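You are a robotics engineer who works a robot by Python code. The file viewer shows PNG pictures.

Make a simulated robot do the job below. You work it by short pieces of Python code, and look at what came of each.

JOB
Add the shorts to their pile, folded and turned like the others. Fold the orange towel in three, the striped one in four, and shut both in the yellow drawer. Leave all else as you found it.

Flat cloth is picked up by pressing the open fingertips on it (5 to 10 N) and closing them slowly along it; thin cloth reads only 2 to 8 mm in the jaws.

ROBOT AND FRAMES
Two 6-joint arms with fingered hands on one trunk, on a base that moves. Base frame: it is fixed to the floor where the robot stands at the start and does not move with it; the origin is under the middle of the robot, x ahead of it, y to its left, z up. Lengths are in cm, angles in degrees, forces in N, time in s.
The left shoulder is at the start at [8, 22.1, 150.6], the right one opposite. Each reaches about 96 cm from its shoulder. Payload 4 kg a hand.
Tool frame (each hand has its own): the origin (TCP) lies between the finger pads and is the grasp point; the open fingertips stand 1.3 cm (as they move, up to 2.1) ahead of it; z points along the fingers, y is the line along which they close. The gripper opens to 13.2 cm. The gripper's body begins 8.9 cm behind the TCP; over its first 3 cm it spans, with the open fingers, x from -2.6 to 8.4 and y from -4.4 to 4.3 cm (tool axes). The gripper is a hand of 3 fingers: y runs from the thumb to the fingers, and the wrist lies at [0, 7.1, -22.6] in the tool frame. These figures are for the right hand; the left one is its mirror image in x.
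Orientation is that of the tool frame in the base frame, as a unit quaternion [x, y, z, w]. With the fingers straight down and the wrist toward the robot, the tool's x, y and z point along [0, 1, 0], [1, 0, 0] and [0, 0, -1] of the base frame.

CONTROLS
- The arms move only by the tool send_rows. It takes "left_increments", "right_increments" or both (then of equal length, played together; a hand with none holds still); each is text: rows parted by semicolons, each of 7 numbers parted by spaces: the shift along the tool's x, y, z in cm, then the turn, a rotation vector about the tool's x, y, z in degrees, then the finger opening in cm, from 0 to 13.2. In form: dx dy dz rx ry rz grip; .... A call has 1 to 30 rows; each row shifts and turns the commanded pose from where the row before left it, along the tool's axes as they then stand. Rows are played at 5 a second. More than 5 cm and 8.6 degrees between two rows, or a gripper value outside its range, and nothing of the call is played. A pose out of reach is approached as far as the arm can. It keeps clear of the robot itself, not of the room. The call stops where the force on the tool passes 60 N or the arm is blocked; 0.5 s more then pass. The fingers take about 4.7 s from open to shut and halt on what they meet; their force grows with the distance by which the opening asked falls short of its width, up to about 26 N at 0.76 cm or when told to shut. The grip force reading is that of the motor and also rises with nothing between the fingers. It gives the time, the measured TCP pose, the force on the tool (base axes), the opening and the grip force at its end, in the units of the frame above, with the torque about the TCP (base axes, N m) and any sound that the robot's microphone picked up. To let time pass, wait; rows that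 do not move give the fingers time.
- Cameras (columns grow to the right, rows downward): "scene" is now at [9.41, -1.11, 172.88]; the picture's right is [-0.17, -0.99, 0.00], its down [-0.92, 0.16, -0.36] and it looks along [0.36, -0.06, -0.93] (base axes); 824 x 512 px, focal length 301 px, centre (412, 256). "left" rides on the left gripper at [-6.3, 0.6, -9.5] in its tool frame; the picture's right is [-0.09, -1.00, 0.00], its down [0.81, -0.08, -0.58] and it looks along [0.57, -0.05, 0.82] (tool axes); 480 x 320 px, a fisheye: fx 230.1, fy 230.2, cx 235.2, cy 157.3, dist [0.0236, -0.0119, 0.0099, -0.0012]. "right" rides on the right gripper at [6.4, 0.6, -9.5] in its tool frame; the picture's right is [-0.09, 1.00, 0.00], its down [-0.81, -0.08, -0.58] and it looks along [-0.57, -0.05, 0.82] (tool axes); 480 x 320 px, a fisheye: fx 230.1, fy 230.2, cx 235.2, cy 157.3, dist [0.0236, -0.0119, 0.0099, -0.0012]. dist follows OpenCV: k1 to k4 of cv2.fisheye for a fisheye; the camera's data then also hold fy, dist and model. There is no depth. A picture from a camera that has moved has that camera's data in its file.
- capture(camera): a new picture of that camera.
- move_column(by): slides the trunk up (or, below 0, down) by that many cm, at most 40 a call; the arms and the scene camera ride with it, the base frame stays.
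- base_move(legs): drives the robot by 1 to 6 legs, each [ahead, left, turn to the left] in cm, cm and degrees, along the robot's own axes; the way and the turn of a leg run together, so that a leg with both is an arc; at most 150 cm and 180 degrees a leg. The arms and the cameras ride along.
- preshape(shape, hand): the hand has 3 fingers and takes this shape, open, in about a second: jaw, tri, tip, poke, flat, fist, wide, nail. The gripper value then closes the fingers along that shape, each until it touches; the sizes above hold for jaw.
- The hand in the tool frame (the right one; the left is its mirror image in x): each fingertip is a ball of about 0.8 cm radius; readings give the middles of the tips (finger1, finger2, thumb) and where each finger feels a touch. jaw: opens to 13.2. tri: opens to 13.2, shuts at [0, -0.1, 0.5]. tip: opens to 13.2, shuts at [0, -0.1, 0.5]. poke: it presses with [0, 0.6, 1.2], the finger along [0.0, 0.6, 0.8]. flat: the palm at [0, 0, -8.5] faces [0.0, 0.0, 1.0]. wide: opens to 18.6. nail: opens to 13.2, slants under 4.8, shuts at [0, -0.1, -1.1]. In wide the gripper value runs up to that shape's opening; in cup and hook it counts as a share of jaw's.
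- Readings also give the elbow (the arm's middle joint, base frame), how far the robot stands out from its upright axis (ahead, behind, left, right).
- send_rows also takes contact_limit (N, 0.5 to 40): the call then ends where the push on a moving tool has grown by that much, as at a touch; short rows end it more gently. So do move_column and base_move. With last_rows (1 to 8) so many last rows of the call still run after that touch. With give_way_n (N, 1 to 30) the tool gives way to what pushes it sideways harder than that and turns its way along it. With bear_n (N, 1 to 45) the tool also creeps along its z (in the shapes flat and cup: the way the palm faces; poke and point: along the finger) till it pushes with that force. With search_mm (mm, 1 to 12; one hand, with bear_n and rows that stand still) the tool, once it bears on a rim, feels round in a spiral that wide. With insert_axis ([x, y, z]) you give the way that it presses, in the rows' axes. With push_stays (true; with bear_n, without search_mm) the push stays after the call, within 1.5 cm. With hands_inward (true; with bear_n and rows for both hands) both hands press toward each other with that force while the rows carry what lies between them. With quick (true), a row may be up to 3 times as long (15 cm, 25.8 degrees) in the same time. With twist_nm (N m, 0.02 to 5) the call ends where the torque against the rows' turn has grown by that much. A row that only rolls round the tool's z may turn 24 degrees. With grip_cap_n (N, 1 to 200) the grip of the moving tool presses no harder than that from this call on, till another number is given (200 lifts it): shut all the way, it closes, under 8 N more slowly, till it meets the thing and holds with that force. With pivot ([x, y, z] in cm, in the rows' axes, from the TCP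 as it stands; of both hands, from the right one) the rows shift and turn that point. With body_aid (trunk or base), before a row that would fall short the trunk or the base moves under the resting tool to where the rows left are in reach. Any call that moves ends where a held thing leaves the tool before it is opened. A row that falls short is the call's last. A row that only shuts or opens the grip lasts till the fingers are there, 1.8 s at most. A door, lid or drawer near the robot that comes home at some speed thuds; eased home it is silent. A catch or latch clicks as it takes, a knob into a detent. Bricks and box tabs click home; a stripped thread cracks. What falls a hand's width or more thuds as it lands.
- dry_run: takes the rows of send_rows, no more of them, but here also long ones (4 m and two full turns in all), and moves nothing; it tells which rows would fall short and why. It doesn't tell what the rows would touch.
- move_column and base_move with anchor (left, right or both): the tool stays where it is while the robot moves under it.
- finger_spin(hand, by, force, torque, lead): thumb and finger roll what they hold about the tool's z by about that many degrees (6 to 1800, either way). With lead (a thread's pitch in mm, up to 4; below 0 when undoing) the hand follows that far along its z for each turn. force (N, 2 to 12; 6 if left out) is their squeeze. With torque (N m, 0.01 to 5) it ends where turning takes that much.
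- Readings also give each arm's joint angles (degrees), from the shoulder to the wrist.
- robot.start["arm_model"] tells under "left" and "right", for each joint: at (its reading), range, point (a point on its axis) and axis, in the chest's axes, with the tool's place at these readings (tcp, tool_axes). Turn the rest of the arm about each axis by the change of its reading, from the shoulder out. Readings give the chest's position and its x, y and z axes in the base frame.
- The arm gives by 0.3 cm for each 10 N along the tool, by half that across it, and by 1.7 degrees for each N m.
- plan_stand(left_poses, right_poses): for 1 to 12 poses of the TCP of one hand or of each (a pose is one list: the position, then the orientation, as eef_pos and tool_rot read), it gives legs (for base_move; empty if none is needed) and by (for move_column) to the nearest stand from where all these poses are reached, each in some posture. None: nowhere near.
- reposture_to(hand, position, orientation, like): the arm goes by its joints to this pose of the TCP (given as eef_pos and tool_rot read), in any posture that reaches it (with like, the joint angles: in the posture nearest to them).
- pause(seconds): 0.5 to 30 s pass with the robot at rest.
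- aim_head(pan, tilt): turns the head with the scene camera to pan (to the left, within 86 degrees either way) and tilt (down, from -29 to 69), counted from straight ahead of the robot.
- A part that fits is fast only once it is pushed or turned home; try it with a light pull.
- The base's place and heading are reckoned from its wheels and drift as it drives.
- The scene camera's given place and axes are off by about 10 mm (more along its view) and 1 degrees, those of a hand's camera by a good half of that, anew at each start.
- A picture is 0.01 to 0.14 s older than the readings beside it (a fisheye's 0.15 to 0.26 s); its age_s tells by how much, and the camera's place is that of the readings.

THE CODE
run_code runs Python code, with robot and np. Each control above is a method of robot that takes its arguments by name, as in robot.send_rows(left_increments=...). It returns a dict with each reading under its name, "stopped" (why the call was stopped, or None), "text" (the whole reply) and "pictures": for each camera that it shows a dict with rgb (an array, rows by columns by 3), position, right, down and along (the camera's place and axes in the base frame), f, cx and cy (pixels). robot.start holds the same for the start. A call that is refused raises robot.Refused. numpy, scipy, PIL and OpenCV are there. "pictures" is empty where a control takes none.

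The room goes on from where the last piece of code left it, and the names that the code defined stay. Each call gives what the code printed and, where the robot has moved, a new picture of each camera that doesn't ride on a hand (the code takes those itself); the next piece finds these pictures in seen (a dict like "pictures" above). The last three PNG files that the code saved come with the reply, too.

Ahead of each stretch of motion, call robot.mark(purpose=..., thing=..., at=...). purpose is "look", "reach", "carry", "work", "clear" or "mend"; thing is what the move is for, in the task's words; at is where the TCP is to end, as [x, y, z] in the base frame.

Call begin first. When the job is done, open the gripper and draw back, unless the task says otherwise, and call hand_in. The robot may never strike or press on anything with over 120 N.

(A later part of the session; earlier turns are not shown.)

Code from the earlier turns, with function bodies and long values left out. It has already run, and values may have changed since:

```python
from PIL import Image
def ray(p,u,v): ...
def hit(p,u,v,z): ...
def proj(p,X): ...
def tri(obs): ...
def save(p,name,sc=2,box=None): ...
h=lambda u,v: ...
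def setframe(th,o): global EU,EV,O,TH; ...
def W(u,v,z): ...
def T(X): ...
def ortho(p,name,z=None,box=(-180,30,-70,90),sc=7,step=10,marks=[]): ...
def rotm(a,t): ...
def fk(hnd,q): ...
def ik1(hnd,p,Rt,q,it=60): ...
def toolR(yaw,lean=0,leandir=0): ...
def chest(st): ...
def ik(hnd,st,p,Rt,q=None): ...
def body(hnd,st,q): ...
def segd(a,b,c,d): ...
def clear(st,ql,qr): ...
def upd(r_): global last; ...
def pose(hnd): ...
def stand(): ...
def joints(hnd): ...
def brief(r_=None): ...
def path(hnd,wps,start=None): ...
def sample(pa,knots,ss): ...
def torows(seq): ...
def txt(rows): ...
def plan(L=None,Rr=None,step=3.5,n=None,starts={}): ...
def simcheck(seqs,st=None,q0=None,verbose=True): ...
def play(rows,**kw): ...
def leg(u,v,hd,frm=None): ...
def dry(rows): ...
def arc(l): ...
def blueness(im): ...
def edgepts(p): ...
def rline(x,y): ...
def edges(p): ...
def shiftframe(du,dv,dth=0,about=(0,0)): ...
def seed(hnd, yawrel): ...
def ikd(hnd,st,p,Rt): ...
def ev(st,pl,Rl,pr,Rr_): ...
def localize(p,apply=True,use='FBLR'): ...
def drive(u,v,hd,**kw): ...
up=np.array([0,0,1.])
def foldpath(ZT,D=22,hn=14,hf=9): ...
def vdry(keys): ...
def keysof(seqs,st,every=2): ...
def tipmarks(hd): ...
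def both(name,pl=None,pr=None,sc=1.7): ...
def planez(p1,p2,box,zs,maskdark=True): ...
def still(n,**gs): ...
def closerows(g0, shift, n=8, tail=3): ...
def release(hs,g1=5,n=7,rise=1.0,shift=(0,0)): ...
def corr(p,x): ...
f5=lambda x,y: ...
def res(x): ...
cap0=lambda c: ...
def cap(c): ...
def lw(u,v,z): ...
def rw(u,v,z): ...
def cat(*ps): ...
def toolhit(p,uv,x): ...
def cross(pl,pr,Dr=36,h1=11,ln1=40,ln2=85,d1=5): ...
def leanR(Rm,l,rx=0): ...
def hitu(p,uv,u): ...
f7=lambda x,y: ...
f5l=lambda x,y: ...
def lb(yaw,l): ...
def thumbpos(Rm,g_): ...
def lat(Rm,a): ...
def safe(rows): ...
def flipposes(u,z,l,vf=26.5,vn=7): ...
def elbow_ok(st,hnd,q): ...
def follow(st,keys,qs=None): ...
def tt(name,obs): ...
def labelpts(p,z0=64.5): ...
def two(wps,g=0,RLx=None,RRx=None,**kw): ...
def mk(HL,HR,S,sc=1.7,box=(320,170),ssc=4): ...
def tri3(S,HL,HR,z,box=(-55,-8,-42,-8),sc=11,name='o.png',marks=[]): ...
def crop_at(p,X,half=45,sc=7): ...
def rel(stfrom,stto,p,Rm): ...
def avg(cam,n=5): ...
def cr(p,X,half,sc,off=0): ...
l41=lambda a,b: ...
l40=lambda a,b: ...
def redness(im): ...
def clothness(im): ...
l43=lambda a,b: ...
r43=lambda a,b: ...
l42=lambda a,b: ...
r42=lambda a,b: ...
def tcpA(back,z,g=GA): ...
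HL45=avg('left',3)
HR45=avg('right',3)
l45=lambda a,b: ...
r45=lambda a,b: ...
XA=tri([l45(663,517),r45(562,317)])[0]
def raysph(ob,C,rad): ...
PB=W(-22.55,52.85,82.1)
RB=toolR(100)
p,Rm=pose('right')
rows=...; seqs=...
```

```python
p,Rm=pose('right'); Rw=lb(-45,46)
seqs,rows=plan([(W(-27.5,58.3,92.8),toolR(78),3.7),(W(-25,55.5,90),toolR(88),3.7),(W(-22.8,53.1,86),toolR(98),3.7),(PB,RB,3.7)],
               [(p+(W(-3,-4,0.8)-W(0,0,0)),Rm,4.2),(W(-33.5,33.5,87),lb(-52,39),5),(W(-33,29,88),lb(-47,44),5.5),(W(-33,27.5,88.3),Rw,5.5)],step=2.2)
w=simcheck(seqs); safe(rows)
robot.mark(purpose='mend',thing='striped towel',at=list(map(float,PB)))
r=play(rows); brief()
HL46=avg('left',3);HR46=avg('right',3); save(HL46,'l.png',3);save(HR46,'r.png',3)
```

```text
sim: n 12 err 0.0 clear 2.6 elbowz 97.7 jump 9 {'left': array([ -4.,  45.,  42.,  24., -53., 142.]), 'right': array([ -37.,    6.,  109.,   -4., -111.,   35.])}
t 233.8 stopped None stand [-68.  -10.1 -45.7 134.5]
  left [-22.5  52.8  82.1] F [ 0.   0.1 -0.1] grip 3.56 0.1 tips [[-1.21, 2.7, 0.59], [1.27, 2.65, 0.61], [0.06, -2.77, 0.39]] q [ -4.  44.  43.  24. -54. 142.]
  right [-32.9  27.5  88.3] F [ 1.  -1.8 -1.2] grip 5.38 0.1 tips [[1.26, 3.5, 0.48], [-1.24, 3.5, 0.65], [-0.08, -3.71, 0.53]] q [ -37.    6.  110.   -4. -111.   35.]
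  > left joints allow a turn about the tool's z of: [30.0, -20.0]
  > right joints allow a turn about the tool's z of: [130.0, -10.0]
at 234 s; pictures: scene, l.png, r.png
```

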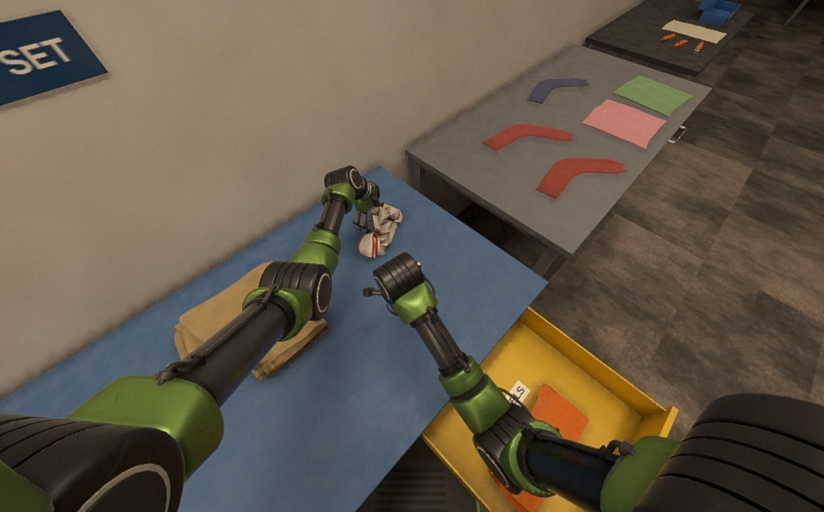

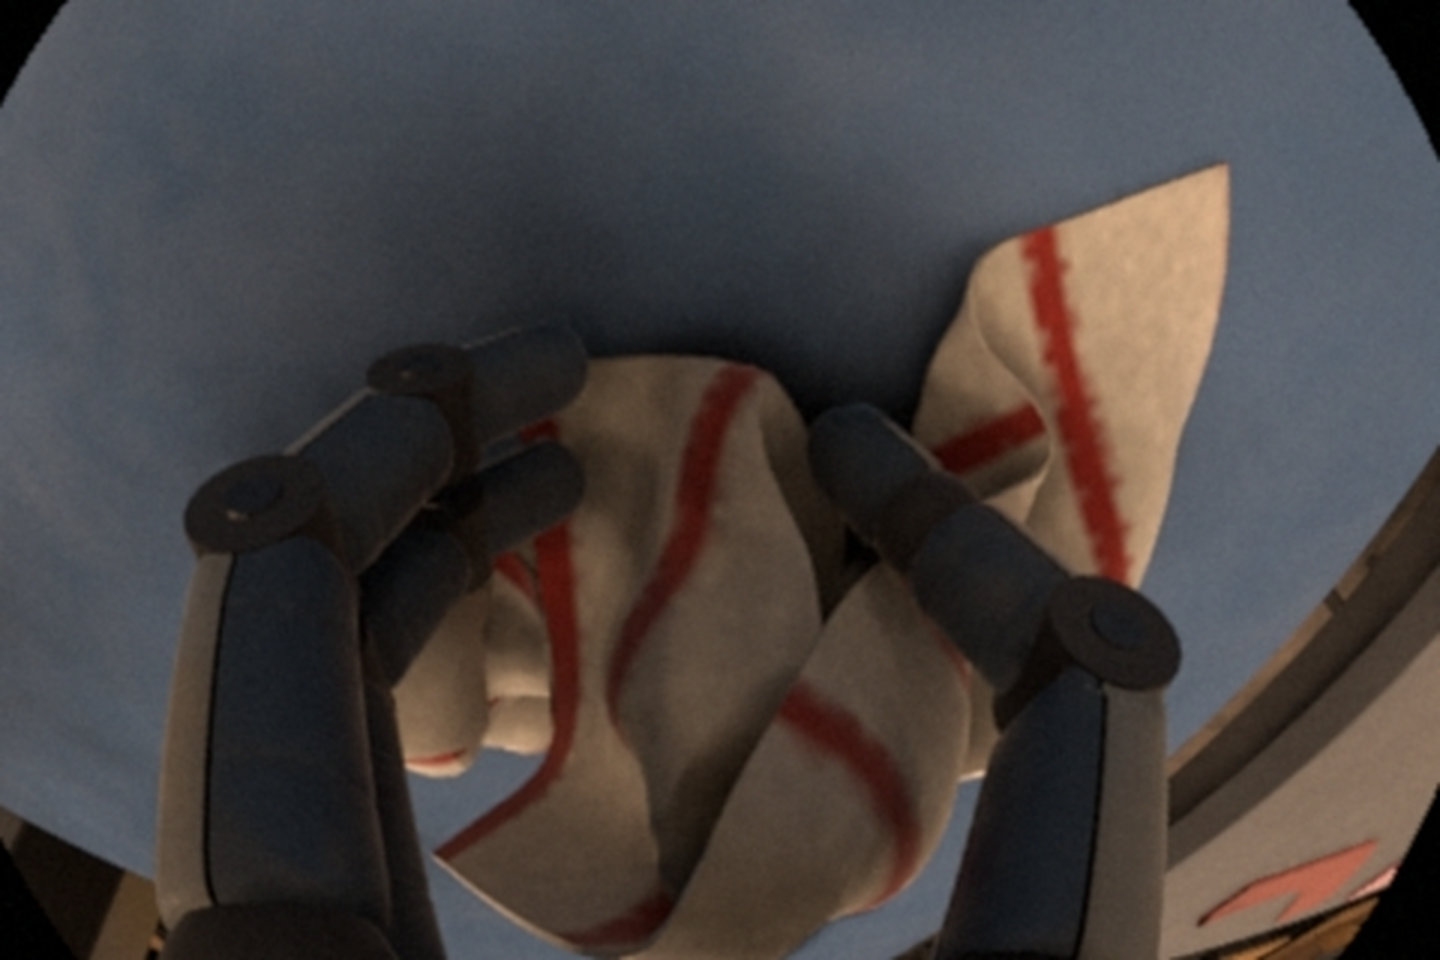

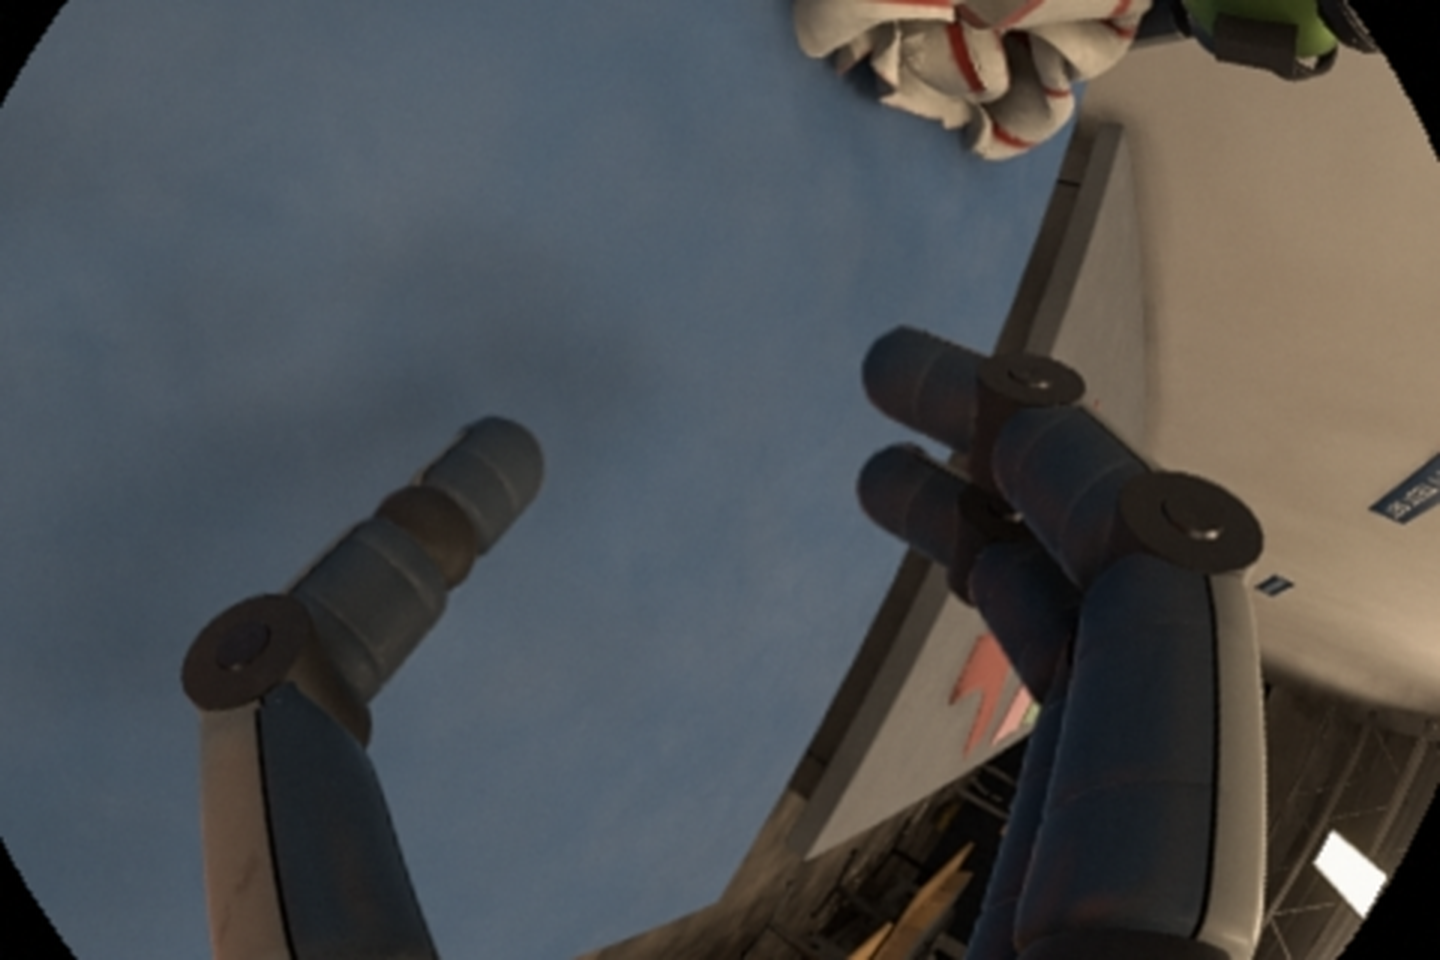

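```python
robot.mark(purpose='work',thing='striped towel',at=list(map(float,PB)))
rows={'left':[np.r_[0.3,0,0.1,0,0,0,3.2],np.r_[0.3,0,0.1,0,0,0,2.7],np.r_[0.1,0,0,0,0,0,2.2],np.r_[0,0,0,0,0,0,1.7],np.r_[0,0,0,0,0,0,1.3],np.zeros(7),np.zeros(7),np.zeros(7)]}
r=play(safe(rows)); brief()
HL47=avg('left',3); save(HL47,'l.png',3)
```

```text
t 235.9 stopped None stand [-68.  -10.1 -45.7 134.5]
  left [-22.4  52.1  82. ] F [ 0.1 -0.6  0.4] grip 0.92 26.2 tips [[-1.2, 0.62, 0.2], [1.14, 0.73, 0.18], [-0.03, -0.5, 0.0]] q [ -5.  43.  45.  23. -54. 142.]
  right [-32.9  27.5  88.3] F [ 0.6 -2.  -1.3] grip 5.38 0.0 tips [[1.26, 3.5, 0.48], [-1.24, 3.5, 0.65], [-0.08, -3.71, 0.53]] q [ -37.    6.  110.   -4. -111.   35.]
  > left joints allow a turn about the tool's z of: [30.0, -20.0]
at 236 s; pictures: scene, l.png
```

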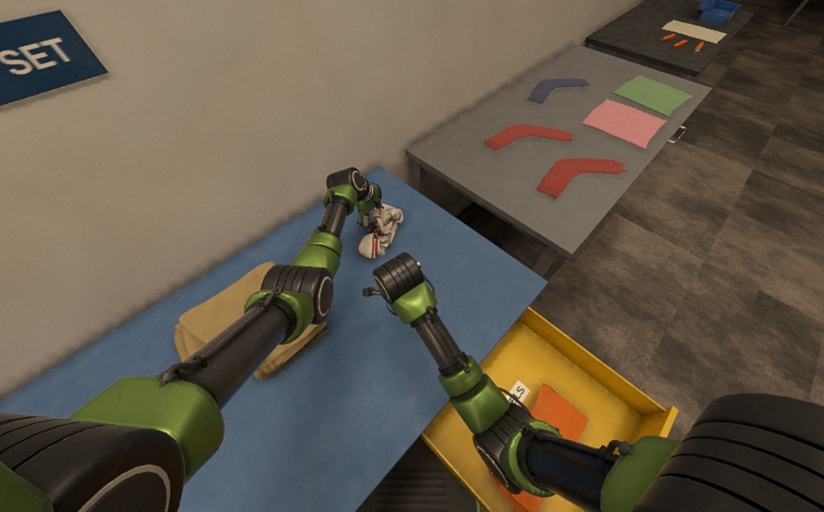

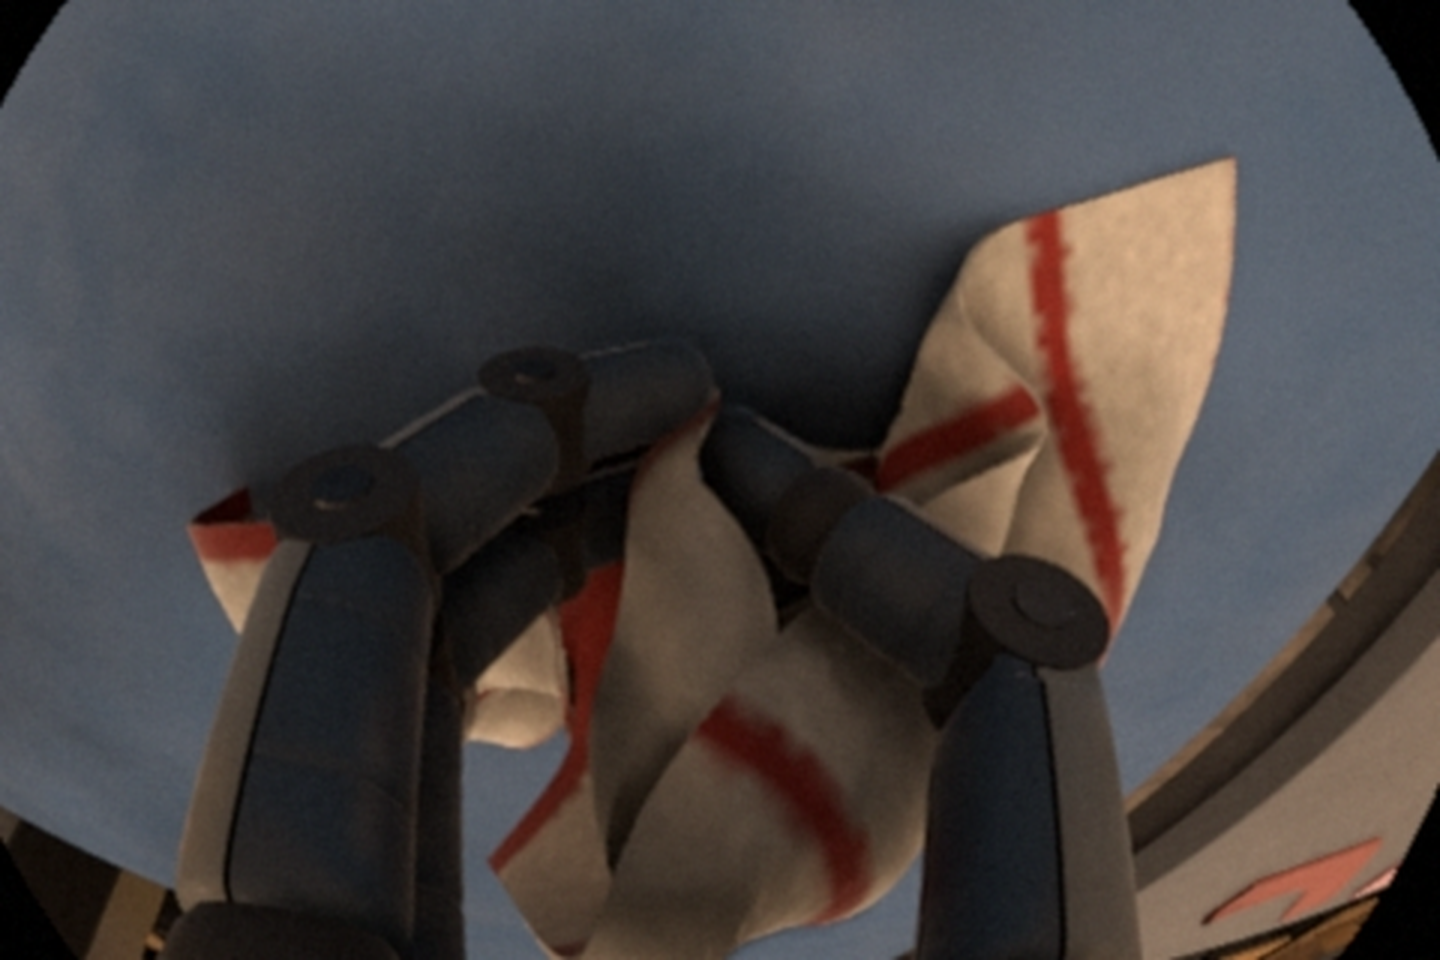

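```python
seqs,rows=plan([(W(-22.6,51.8,86),RB,0),(W(-24.5,49,96),toolR(90,15,-20),0),(W(-27,46,105),toolR(78,35,-28),0)],None,step=2.2)
w=simcheck(seqs); safe(rows)
robot.mark(purpose='carry',thing='striped towel',at=list(map(float,W(-27,46,105))))
r=play(rows); brief()
HL48=avg('left',3);HR48=avg('right',3);S48=avg('scene',5); both('h.png',HL48,HR48)
Image.fromarray(crop_at(S48,W(-27,46,93),70,7)).save('c.png')
```

```text
sim: n 14 err 0.0 clear 4.1 elbowz 101.6 jump 8 {'left': array([-11.,  23., 110.,  16., -77., 126.]), 'right': array([ -37.,    6.,  110.,   -4., -111.,   35.])}
t 239.3 stopped None stand [-68.1 -10.1 -45.7 134.5]
  left [-27.  46. 105.] F [ 0.6  0.6 -0.9] grip 0.87 26.1 tips [[-1.17, 0.6, 0.26], [1.2, 0.62, 0.21], [-0.03, -0.5, 0.0]] q [-11.  23. 111.  16. -78. 126.]
  right [-32.9  27.5  88.3] F [ 0.7 -2.  -1.1] grip 5.38 0.1 tips [[1.26, 3.5, 0.48], [-1.24, 3.5, 0.65], [-0.08, -3.71, 0.53]] q [ -37.    6.  110.   -4. -111.   35.]
  > left joints allow a turn about the tool's z of: [60.0, -40.0]
at 240 s; pictures: scene, h.png, c.png
```

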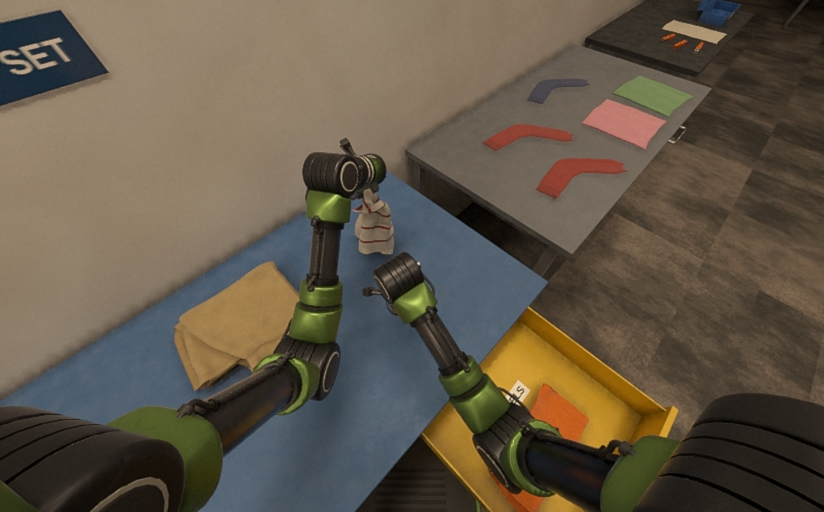

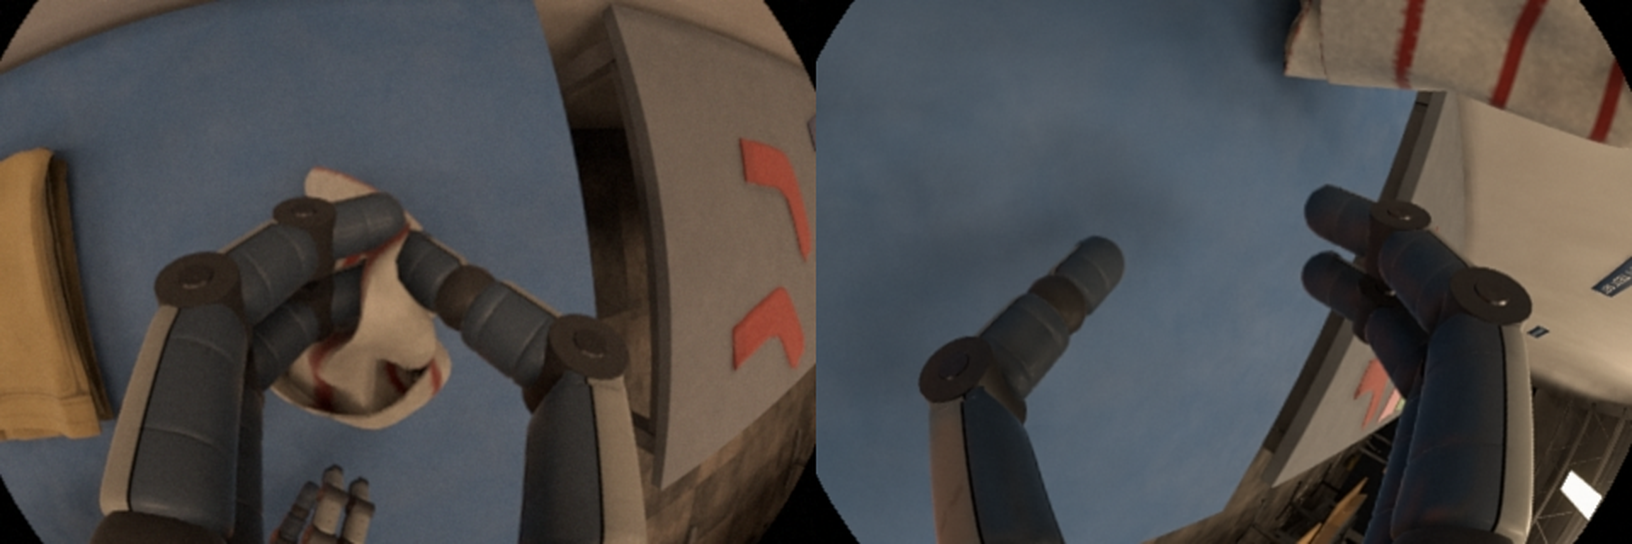

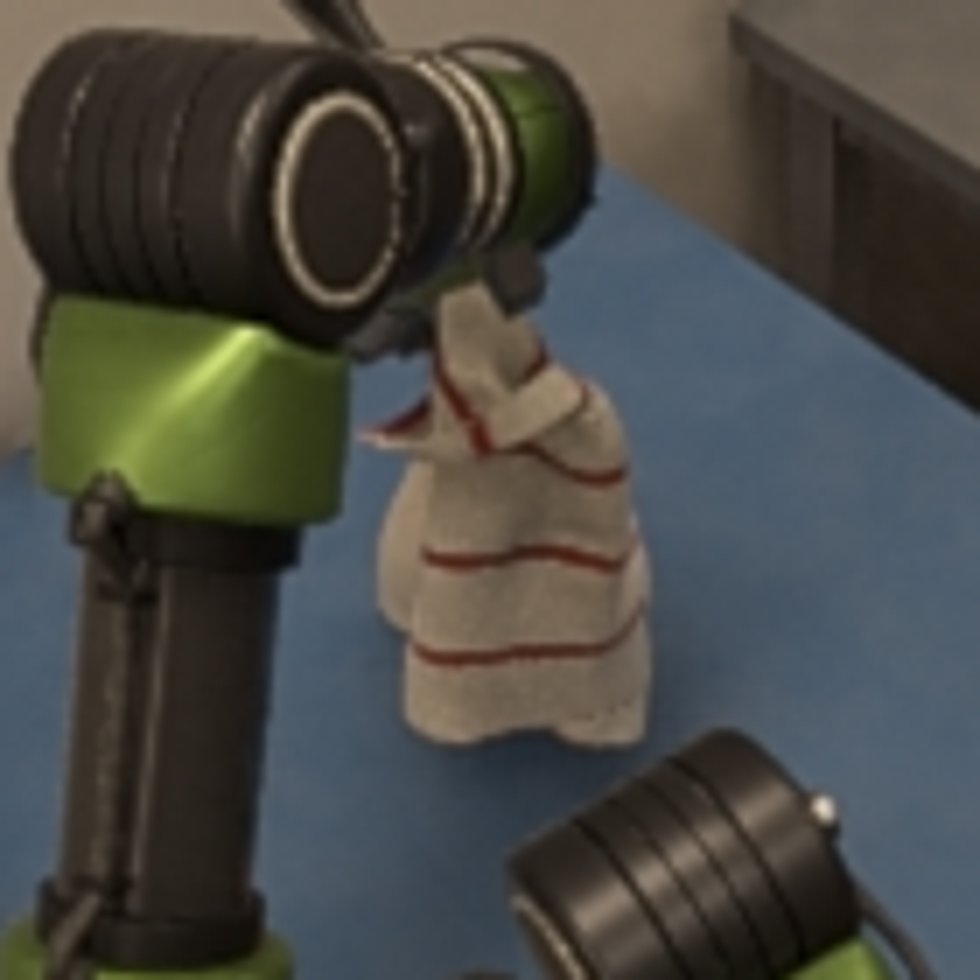

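```python
HL48=avg('left',8);S48=avg('scene',12);HR48=avg('right',6)
save(HL48,'l.png',6,(110,80,310,270)); save(HR48,'r.png',5,(250,0,480,110))
Image.fromarray(crop_at(S48,W(-27,46,93),40,12)).save('c.png')
```

```text
at 240 s; pictures: l.png, r.png, c.png
```

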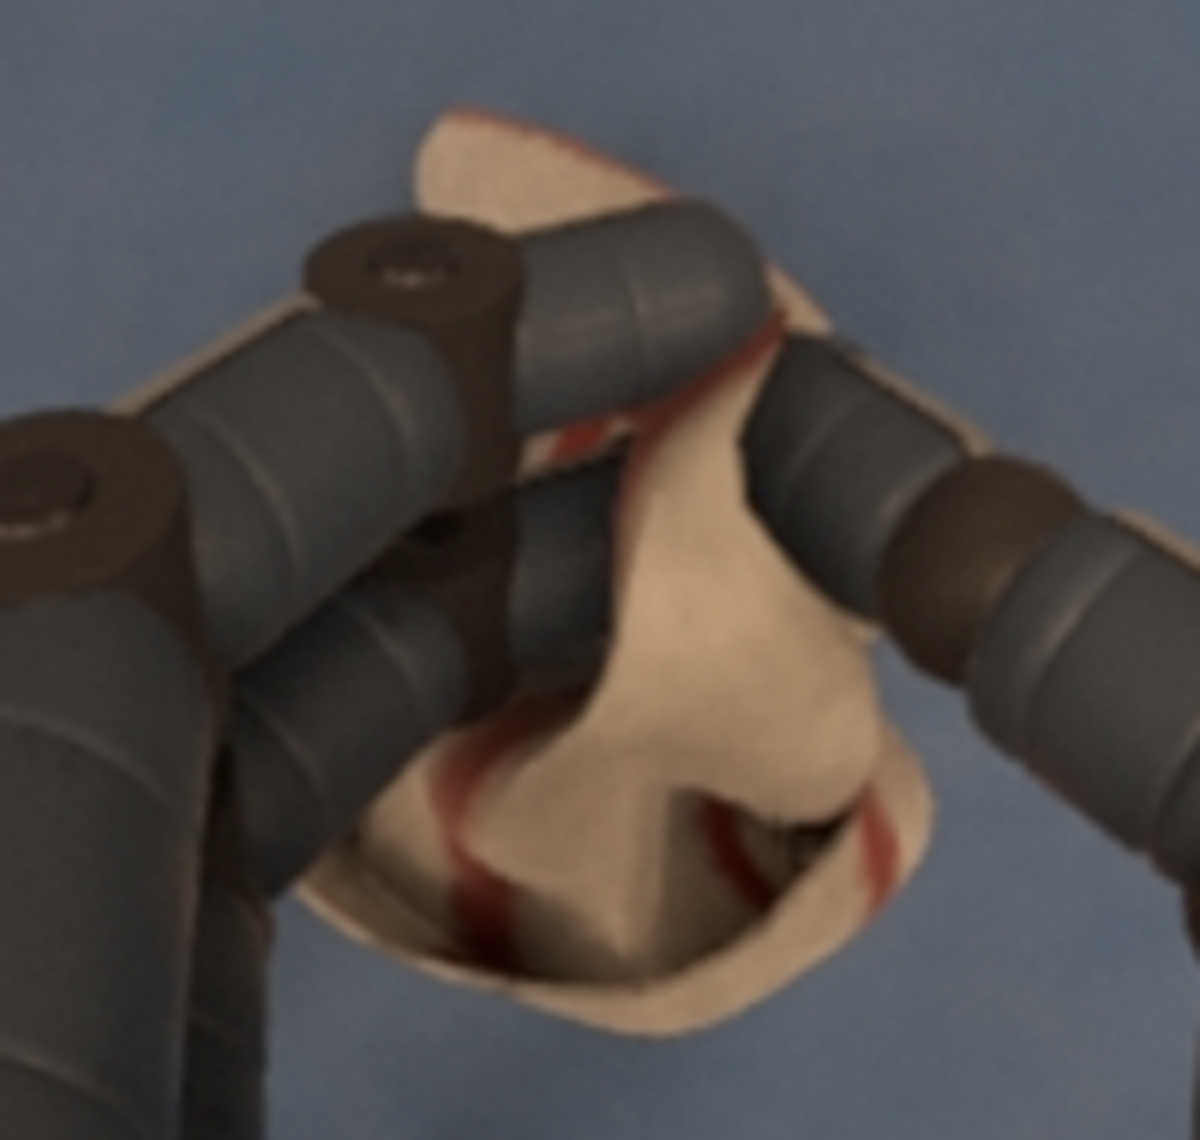

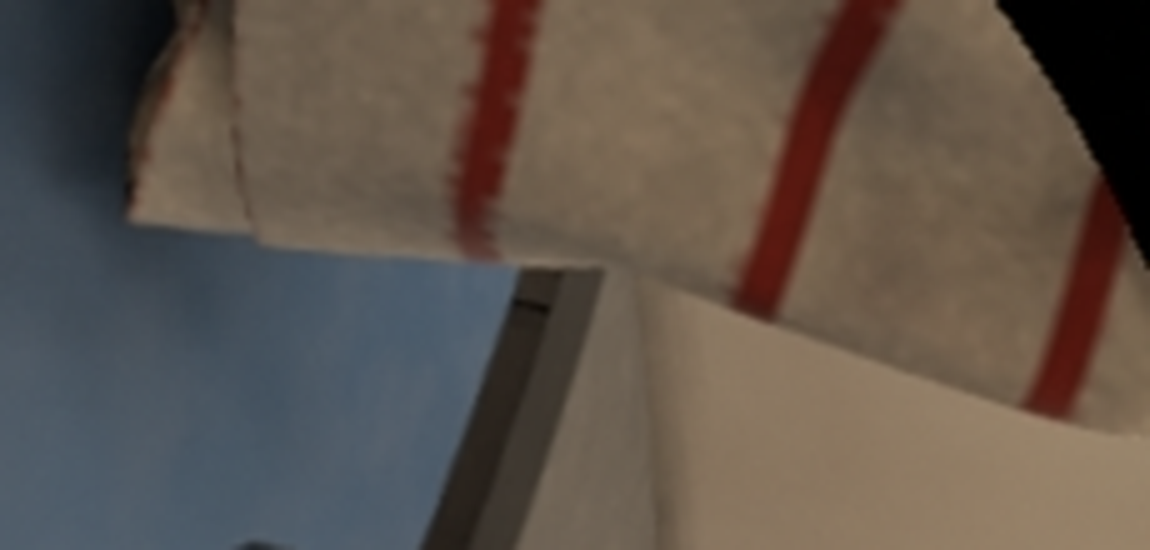

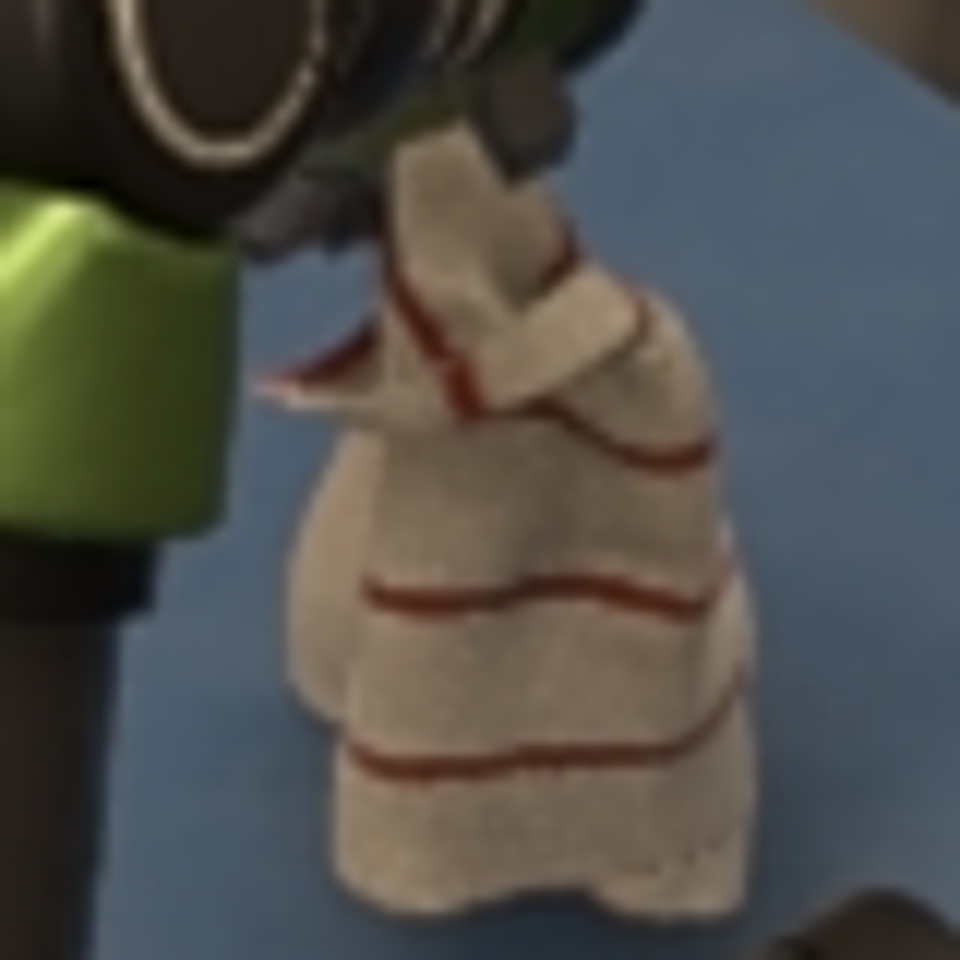

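```python
for Rr_,pr_ in ((lb(-10,62),W(-31,25,92)),(lb(-5,70),W(-30,24,94))):
    print(ev(stand(),W(-28,45,120),toolR(70,62,-32),pr_,Rr_))
seqs,rows=plan([(W(-28,45,120),toolR(70,62,-32),0)],[(W(-30,24,94),lb(-8,72),5.5)],step=2.4)
w=simcheck(seqs); dry(rows)
```

```text
[  0.    0.   15.1  96.8 126.5 122.8 -74.7 -95.4]
[  0.    0.   16.9  96.9 126.5 125.1 -74.7 -88.4]
sim: n 12 err 0.0 clear 4.3 elbowz 96.8 jump 6 {'left': array([-13.,  23., 126.,  14., -75., 110.]), 'right': array([-16., -11., 125.,  11., -84., -20.])}
dry: every row is in reach
at 240 s; pictures: scene
```

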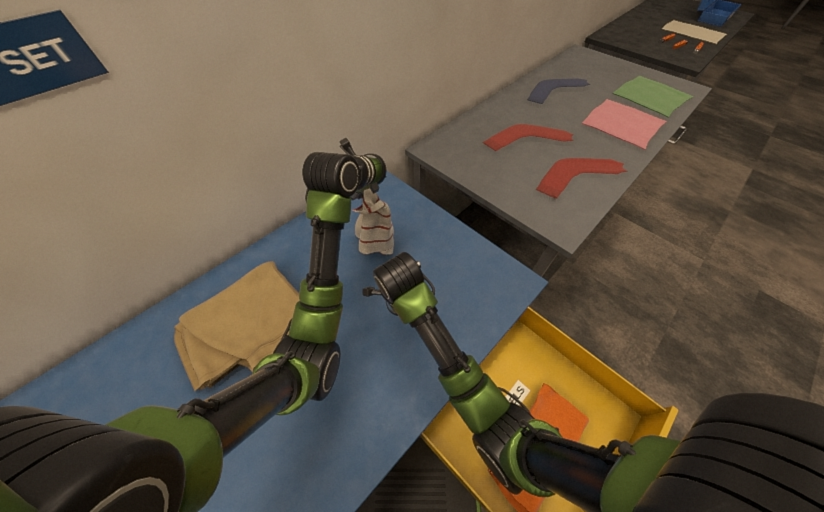

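```python
robot.mark(purpose='carry',thing='striped towel',at=list(map(float,W(-28,45,120))))
r=play(rows); brief()
HL49=avg('left',4);HR49=avg('right',4);S49=avg('scene',6); save(HL49,'l.png',2.5)
Image.fromarray(np.rot90(HR49['rgb'])).resize((960,1440),Image.BICUBIC).save('r.png')
Image.fromarray(crop_at(S49,W(-28,45,101),60,8)).save('c.png')
```

```text
t 243.0 stopped None stand [-68.1 -10.2 -45.7 134.5]
  left [-27.9  45.  120. ] F [ 0.6  1.6 -0.5] grip 0.85 25.9 tips [[-1.2, 0.63, 0.26], [1.2, 0.62, 0.21], [-0.03, -0.5, 0.0]] q [-13.  23. 127.  13. -75. 111.]
  right [-30.   23.9  94. ] F [-0.1 -1.3 -0.2] grip 5.38 0.0 tips [[1.26, 3.5, 0.48], [-1.24, 3.5, 0.65], [-0.08, -3.71, 0.53]] q [-17. -11. 126.  11. -84. -19.]
  > left joints allow a turn about the tool's z of: [50.0, -50.0]
  > right joints allow a turn about the tool's z of: [200.0, -130.0]
at 246 s; pictures: scene, l.png, r.png, c.png
```

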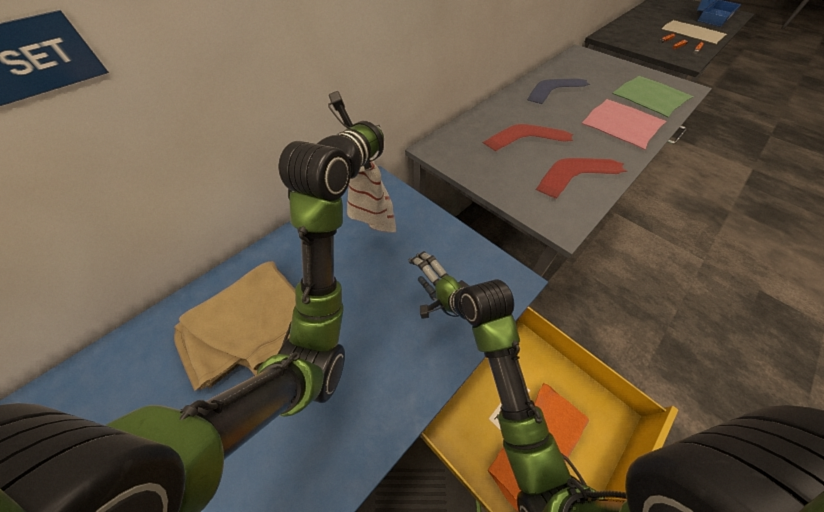

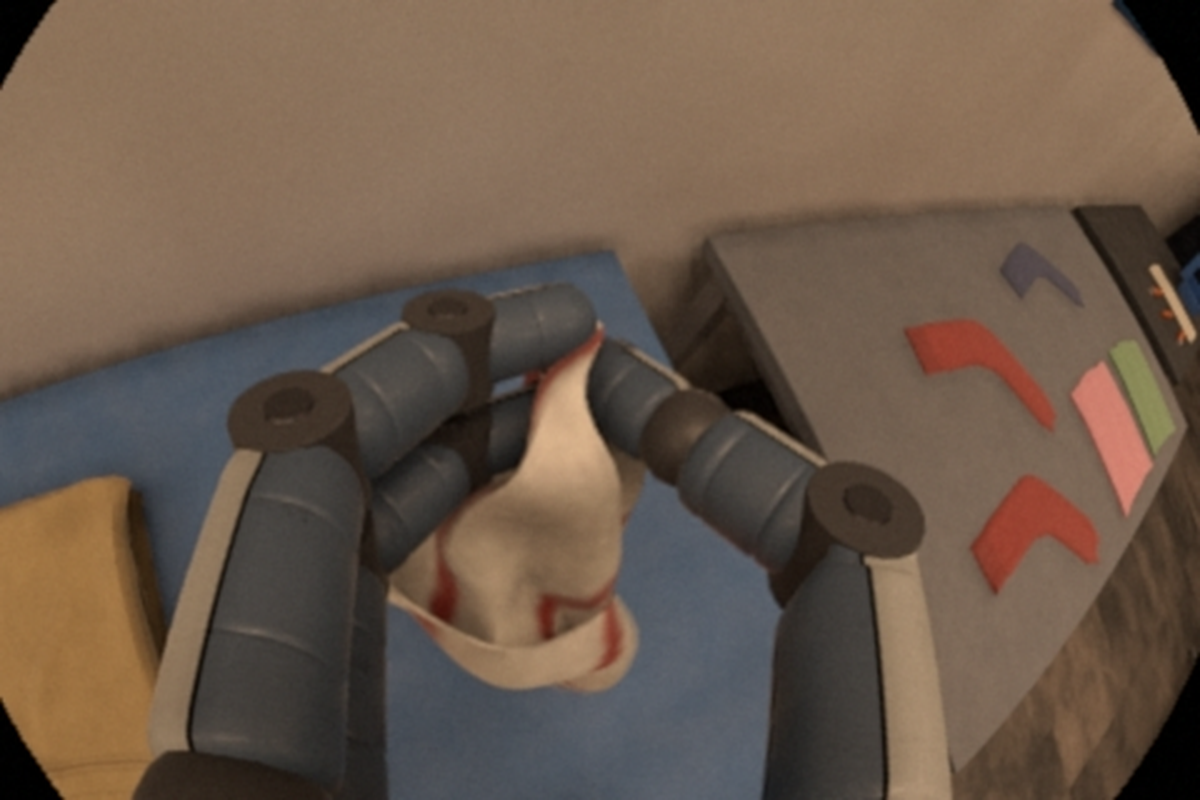

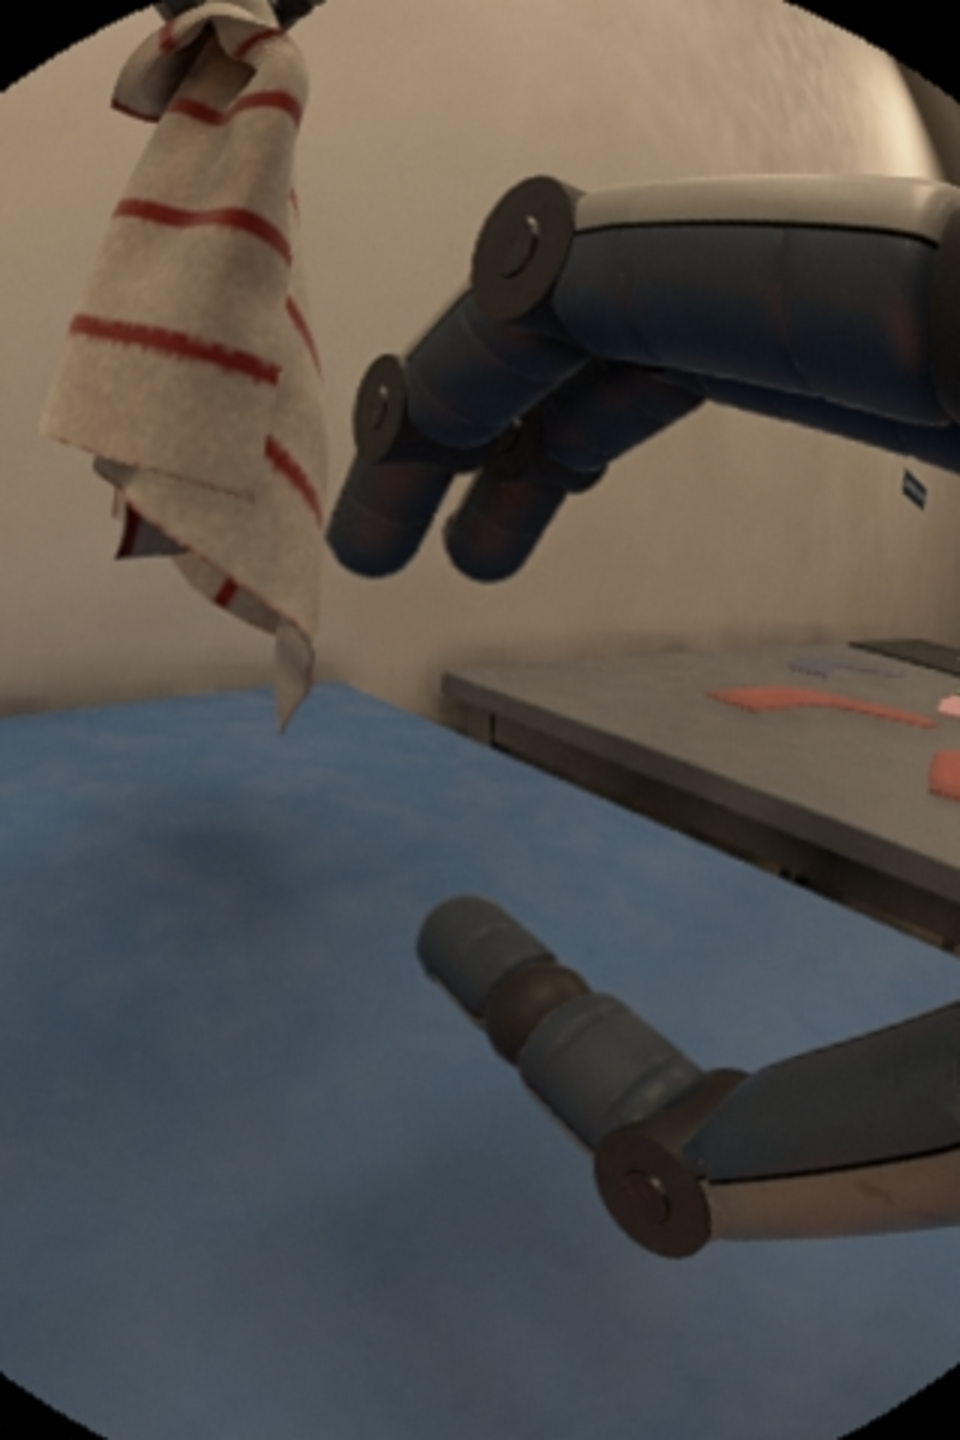

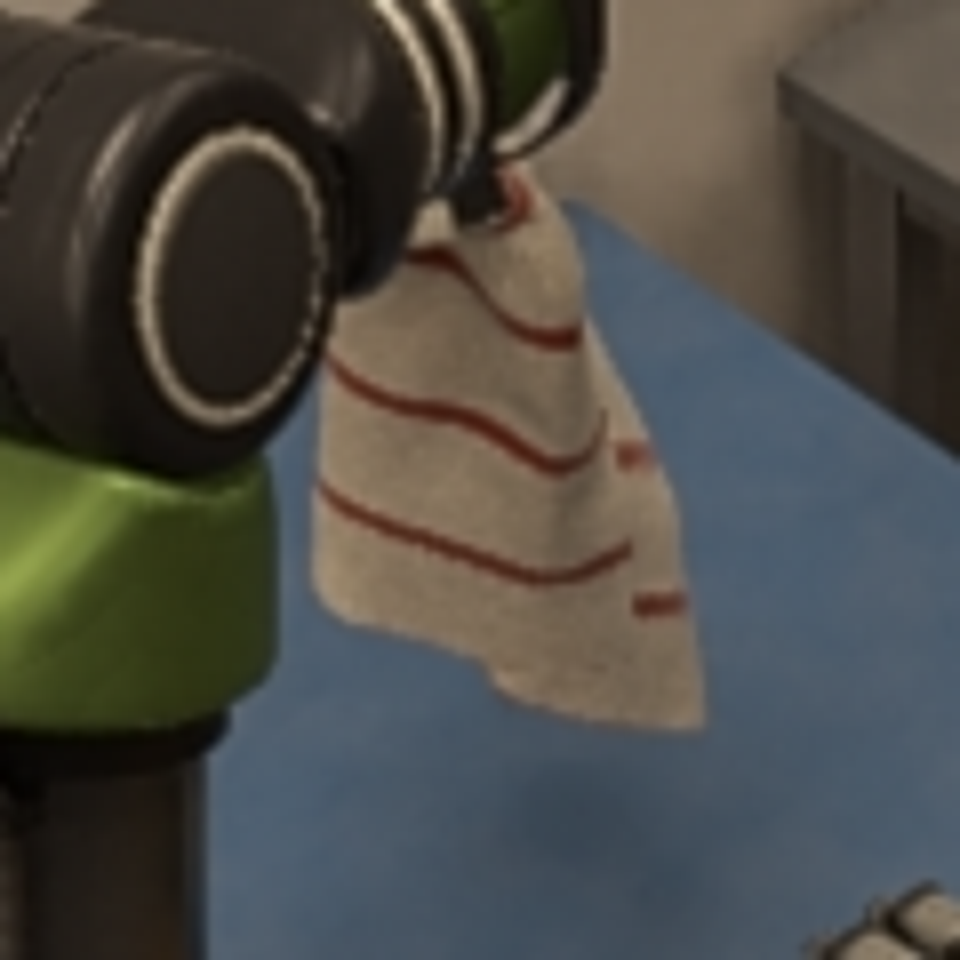

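```python
rr=lambda P:(lambda x,y:(P,479-y/3+.33,x/3-.33))   # rot90 picture -> raw pixel
r49=rr(HR49); c49=cr(S49,W(-28,45,101),60,8)
tt('C',[r49(256,498),c49(640,680)])
tt('stripe end',[r49(278,375),c49(632,550)])
tt('fold',[r49(312,640),c49(703,728)])
o=np.array(HR49['position']); print('cam',T(o))
for nm,xy in(('A',(118,556)),('D',(280,733)),('A2',(222,598))):
    d=ray(*r49(*xy)); d=d/np.linalg.norm(d); print(nm,[np.round(T(o+d*s),1) for s in(31,35,39)])
Rl0=pose('left')[1]
def Rz(a): return rotm([0,0,1],np.radians(a))
def leftR(dl,lean): return toolR(70+dl,lean,-20+dl)
st=stand()
for cz in (134.5,148):
  for (u,v,z) in((-28,45,113),(-36,42,113),(-30,32,113)):
    for lean in (30,50,70):
        ok=[dl for dl in range(-100,131,10) if ik('left',st[:3]+(cz,),W(u,v,z),leftR(dl,lean),joints('left'))[1]<0.1]
        print(cz,(u,v,z),lean,(min(ok),max(ok)) if ok else None)
```

```text
C [-27.7  37.7  97.6] [array([-0.6, -4.2]), array([ 1.5, -0.6])]
stripe end [-26.7  38.8 102.1] [array([-0.3, -3.3]), array([ 1.3, -0.4])]
fold [-25.   37.8  92.6] [array([-0.4, -3.7]), array([ 1.4, -0.4])]
cam [-37.5  16.   97.5]
A [array([-29.8,  45.9,  95.1]), array([-28.8,  49.8,  94.8]), array([-27.7,  53.7,  94.4])]
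D [array([-23.5,  41.9,  87.6]), array([-21.7,  45.2,  86.3]), array([-19.9,  48.5,  85. ])]
A2 [array([-25.4,  44.3,  93.3]), array([-23.9,  47.9,  92.8]), array([-22.3,  51.5,  92.2])]
134.5 (-28, 45, 113) 30 (-40, 60)
134.5 (-28, 45, 113) 50 (-60, 60)
134.5 (-28, 45, 113) 70 (-80, 60)
134.5 (-36, 42, 113) 30 (-20, 70)
134.5 (-36, 42, 113) 50 (-50, 80)
134.5 (-36, 42, 113) 70 (-70, 80)
134.5 (-30, 32, 113) 30 (-30, 50)
134.5 (-30, 32, 113) 50 (-70, 60)
134.5 (-30, 32, 113) 70 (-80, 70)
148 (-28, 45, 113) 30 (-60, 50)
148 (-28, 45, 113) 50 (-70, 50)
148 (-28, 45, 113) 70 (-80, 40)
148 (-36, 42, 113) 30 (-50, 50)
148 (-36, 42, 113) 50 (-60, 50)
148 (-36, 42, 113) 70 (-70, 50)
148 (-30, 32, 113) 30 (-60, 40)
148 (-30, 32, 113) 50 (-80, 40)
148 (-30, 32, 113) 70 (-90, 40)
at 246 s; pictures: none, as the robot has not moved
```

```python
P0=pose('left')[0]; Aest=W(-29,48.5,95)-P0; 
res=[]
for dl in (45,55,65,75):
  for lean in (40,55,70):
    for (u,v,z) in((-30,46,118),(-36,44,118),(-34,48,118),(-26,42,118),(-34,48,124),(-40,50,120)):
      pl_=W(u,v,z);Rl_=leftR(dl,lean); ql,e=ik('left',st,pl_,Rl_,joints('left'))
      if e>0.1: continue
      A_=pl_+Rz(dl)@Aest
      for dd in (0,20):
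        for pit in (90,70):
          dirn=-120+dl+dd   # table yaw of approach
          Rr_=toolR(dirn-90,pit,dirn); pr_=A_+Rr_[:,2]*1.5+up*1.5
          q0=np.array([-25,10,105,20,-60,100.])
          qr,e2=ik('right',st,pr_,Rr_,q0); qr2,e3=ik('right',st,pr_-Rr_[:,2]*9,Rr_,qr)
          if max(e2,e3)<0.1: res.append((min(clear(st,ql,qr),clear(st,ql,qr2)),dl,lean,(u,v,z),dd,pit,np.round(ql),np.round(qr),round(body('right',st,qr2)[0][1][2])))
res.sort(key=lambda x:-x[0])
for dl in (45,55,65,75):
    for x in [x for x in res if x[1]==dl][:5]: print(round(x[0],1),*x[1:])
```

```text
-0.6 45 40 (-34, 48, 124) 20 90 [ -19.   48.  107.  -30. -105.  143.] [-49.  23.  71. -77. -19. 166.] 100
-3.2 45 55 (-34, 48, 124) 20 90 [-23.  42. 107. -42. -95. 137.] [-49.  23.  71. -77. -19. 166.] 100
-3.8 45 40 (-26, 42, 118) 0 70 [-28.  46.  96. -36. -96. 155.] [-45.  23.  74. -56. -39. 161.] 101
-5.0 45 40 (-30, 46, 118) 0 70 [-23.  43. 101. -32. -97. 150.] [-49.  30.  62. -63. -40. 171.] 103
-5.1 45 40 (-26, 42, 118) 20 70 [-28.  46.  96. -36. -96. 155.] [-39.  15.  86. -14. -26. 117.] 98
6.5 55 40 (-26, 42, 118) 20 90 [-29.  49.  89. -43. -98. 162.] [-36.  10.  80.  90.  -5.   1.] 97
5.2 55 55 (-26, 42, 118) 20 90 [-33.  46.  85. -56. -92. 158.] [-36.  10.  80.  90.  -5.   1.] 97
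4.7 55 40 (-30, 46, 118) 20 90 [-24.  46.  95. -40. -98. 157.] [-41.  16.  72.  13.   2.  77.] 98
3.9 55 70 (-26, 42, 118) 20 90 [-35.  43.  80. -68. -86. 157.] [-36.  10.  80.  90.  -5.   1.] 97
2.9 55 55 (-30, 46, 118) 20 90 [-28.  43.  92. -53. -91. 153.] [-41.  16.  72.  13.   2.  77.] 98
9.2 65 40 (-26, 42, 118) 20 90 [ -29.   52.   81.  -49. -100.  170.] [-31.   8.  82.  89. -20.   1.] 97
8.7 65 55 (-26, 42, 118) 20 90 [-32.  51.  75. -62. -96. 167.] [-31.   8.  82.  89. -20.   1.] 97
7.8 65 70 (-26, 42, 118) 20 90 [-34.  49.  68. -73. -91. 164.] [-31.   8.  82.  89. -20.   1.] 97
7.2 65 40 (-30, 46, 118) 20 90 [ -24.   49.   88.  -47. -100.  165.] [-37.  13.  76.  94. -14.  -4.] 97
5.9 65 55 (-30, 46, 118) 20 90 [-27.  47.  83. -59. -94. 161.] [-37.  13.  76.  94. -14.  -4.] 97
9.1 75 55 (-30, 46, 118) 20 90 [-27.  52.  73. -64. -99. 169.] [-32.  12.  77.  91. -29.  -1.] 97
8.9 75 70 (-30, 46, 118) 20 90 [-29.  51.  66. -75. -95. 167.] [-32.  12.  77.  91. -29.  -1.] 97
7.3 75 55 (-30, 46, 118) 0 90 [-27.  52.  73. -64. -99. 169.] [-41.  14.  75.  24.   1.  66.] 97
6.8 75 40 (-34, 48, 118) 20 90 [ -20.   49.   89.  -51. -103.  168.] [-37.  14.  74.  93. -24.  -4.] 97
6.8 75 55 (-34, 48, 118) 20 90 [-24.  47.  83. -63. -99. 164.] [-37.  14.  74.  93. -24.  -4.] 97
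at 246 s; pictures: none, as the robot has not moved
```

```python
P0,R0=pose('left')
seqs,rows=plan([(W(-28,44.5,120),leftR(33,59),0),(W(-28,44,120),leftR(66,56),0)],None,step=2.4)
w=simcheck(seqs); safe(rows)
robot.mark(purpose='carry',thing='striped towel',at=list(map(float,W(-28,44,120))))
r=play(rows); brief()
HL50=avg('left',4);HR50=avg('right',5);S50=avg('scene',6); save(HL50,'l.png',2.5)
Image.fromarray(np.rot90(HR50['rgb'])).resize((960,1440),Image.BICUBIC).save('r.png')
Image.fromarray(crop_at(S50,W(-28,45,101),60,8)).save('c.png')
```

```text
sim: n 18 err 0.0 clear 8.6 elbowz 101.6 jump 7 {'left': array([-30.,  51.,  78., -62., -96., 163.]), 'right': array([-17., -11., 126.,  11., -84., -19.])}
t 250.3 stopped None stand [-68.  -10.2 -45.7 134.5]
  left [-28.1  44.  120. ] F [ 0.6 -0.1 -2.2] grip 0.87 26.4 tips [[-1.15, 0.57, 0.39], [1.2, 0.62, 0.21], [-0.03, -0.5, 0.0]] q [-30.  50.  80. -62. -96. 162.]
  right [-30.   23.9  94. ] F [-0.  -1.1 -0.4] grip 5.38 0.0 tips [[1.26, 3.5, 0.48], [-1.24, 3.5, 0.65], [-0.08, -3.71, 0.53]] q [-17. -11. 126.  11. -84. -19.]
  > left joints allow a turn about the tool's z of: [50.0, -10.0]
at 251 s; pictures: scene, l.png, r.png, c.png
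```

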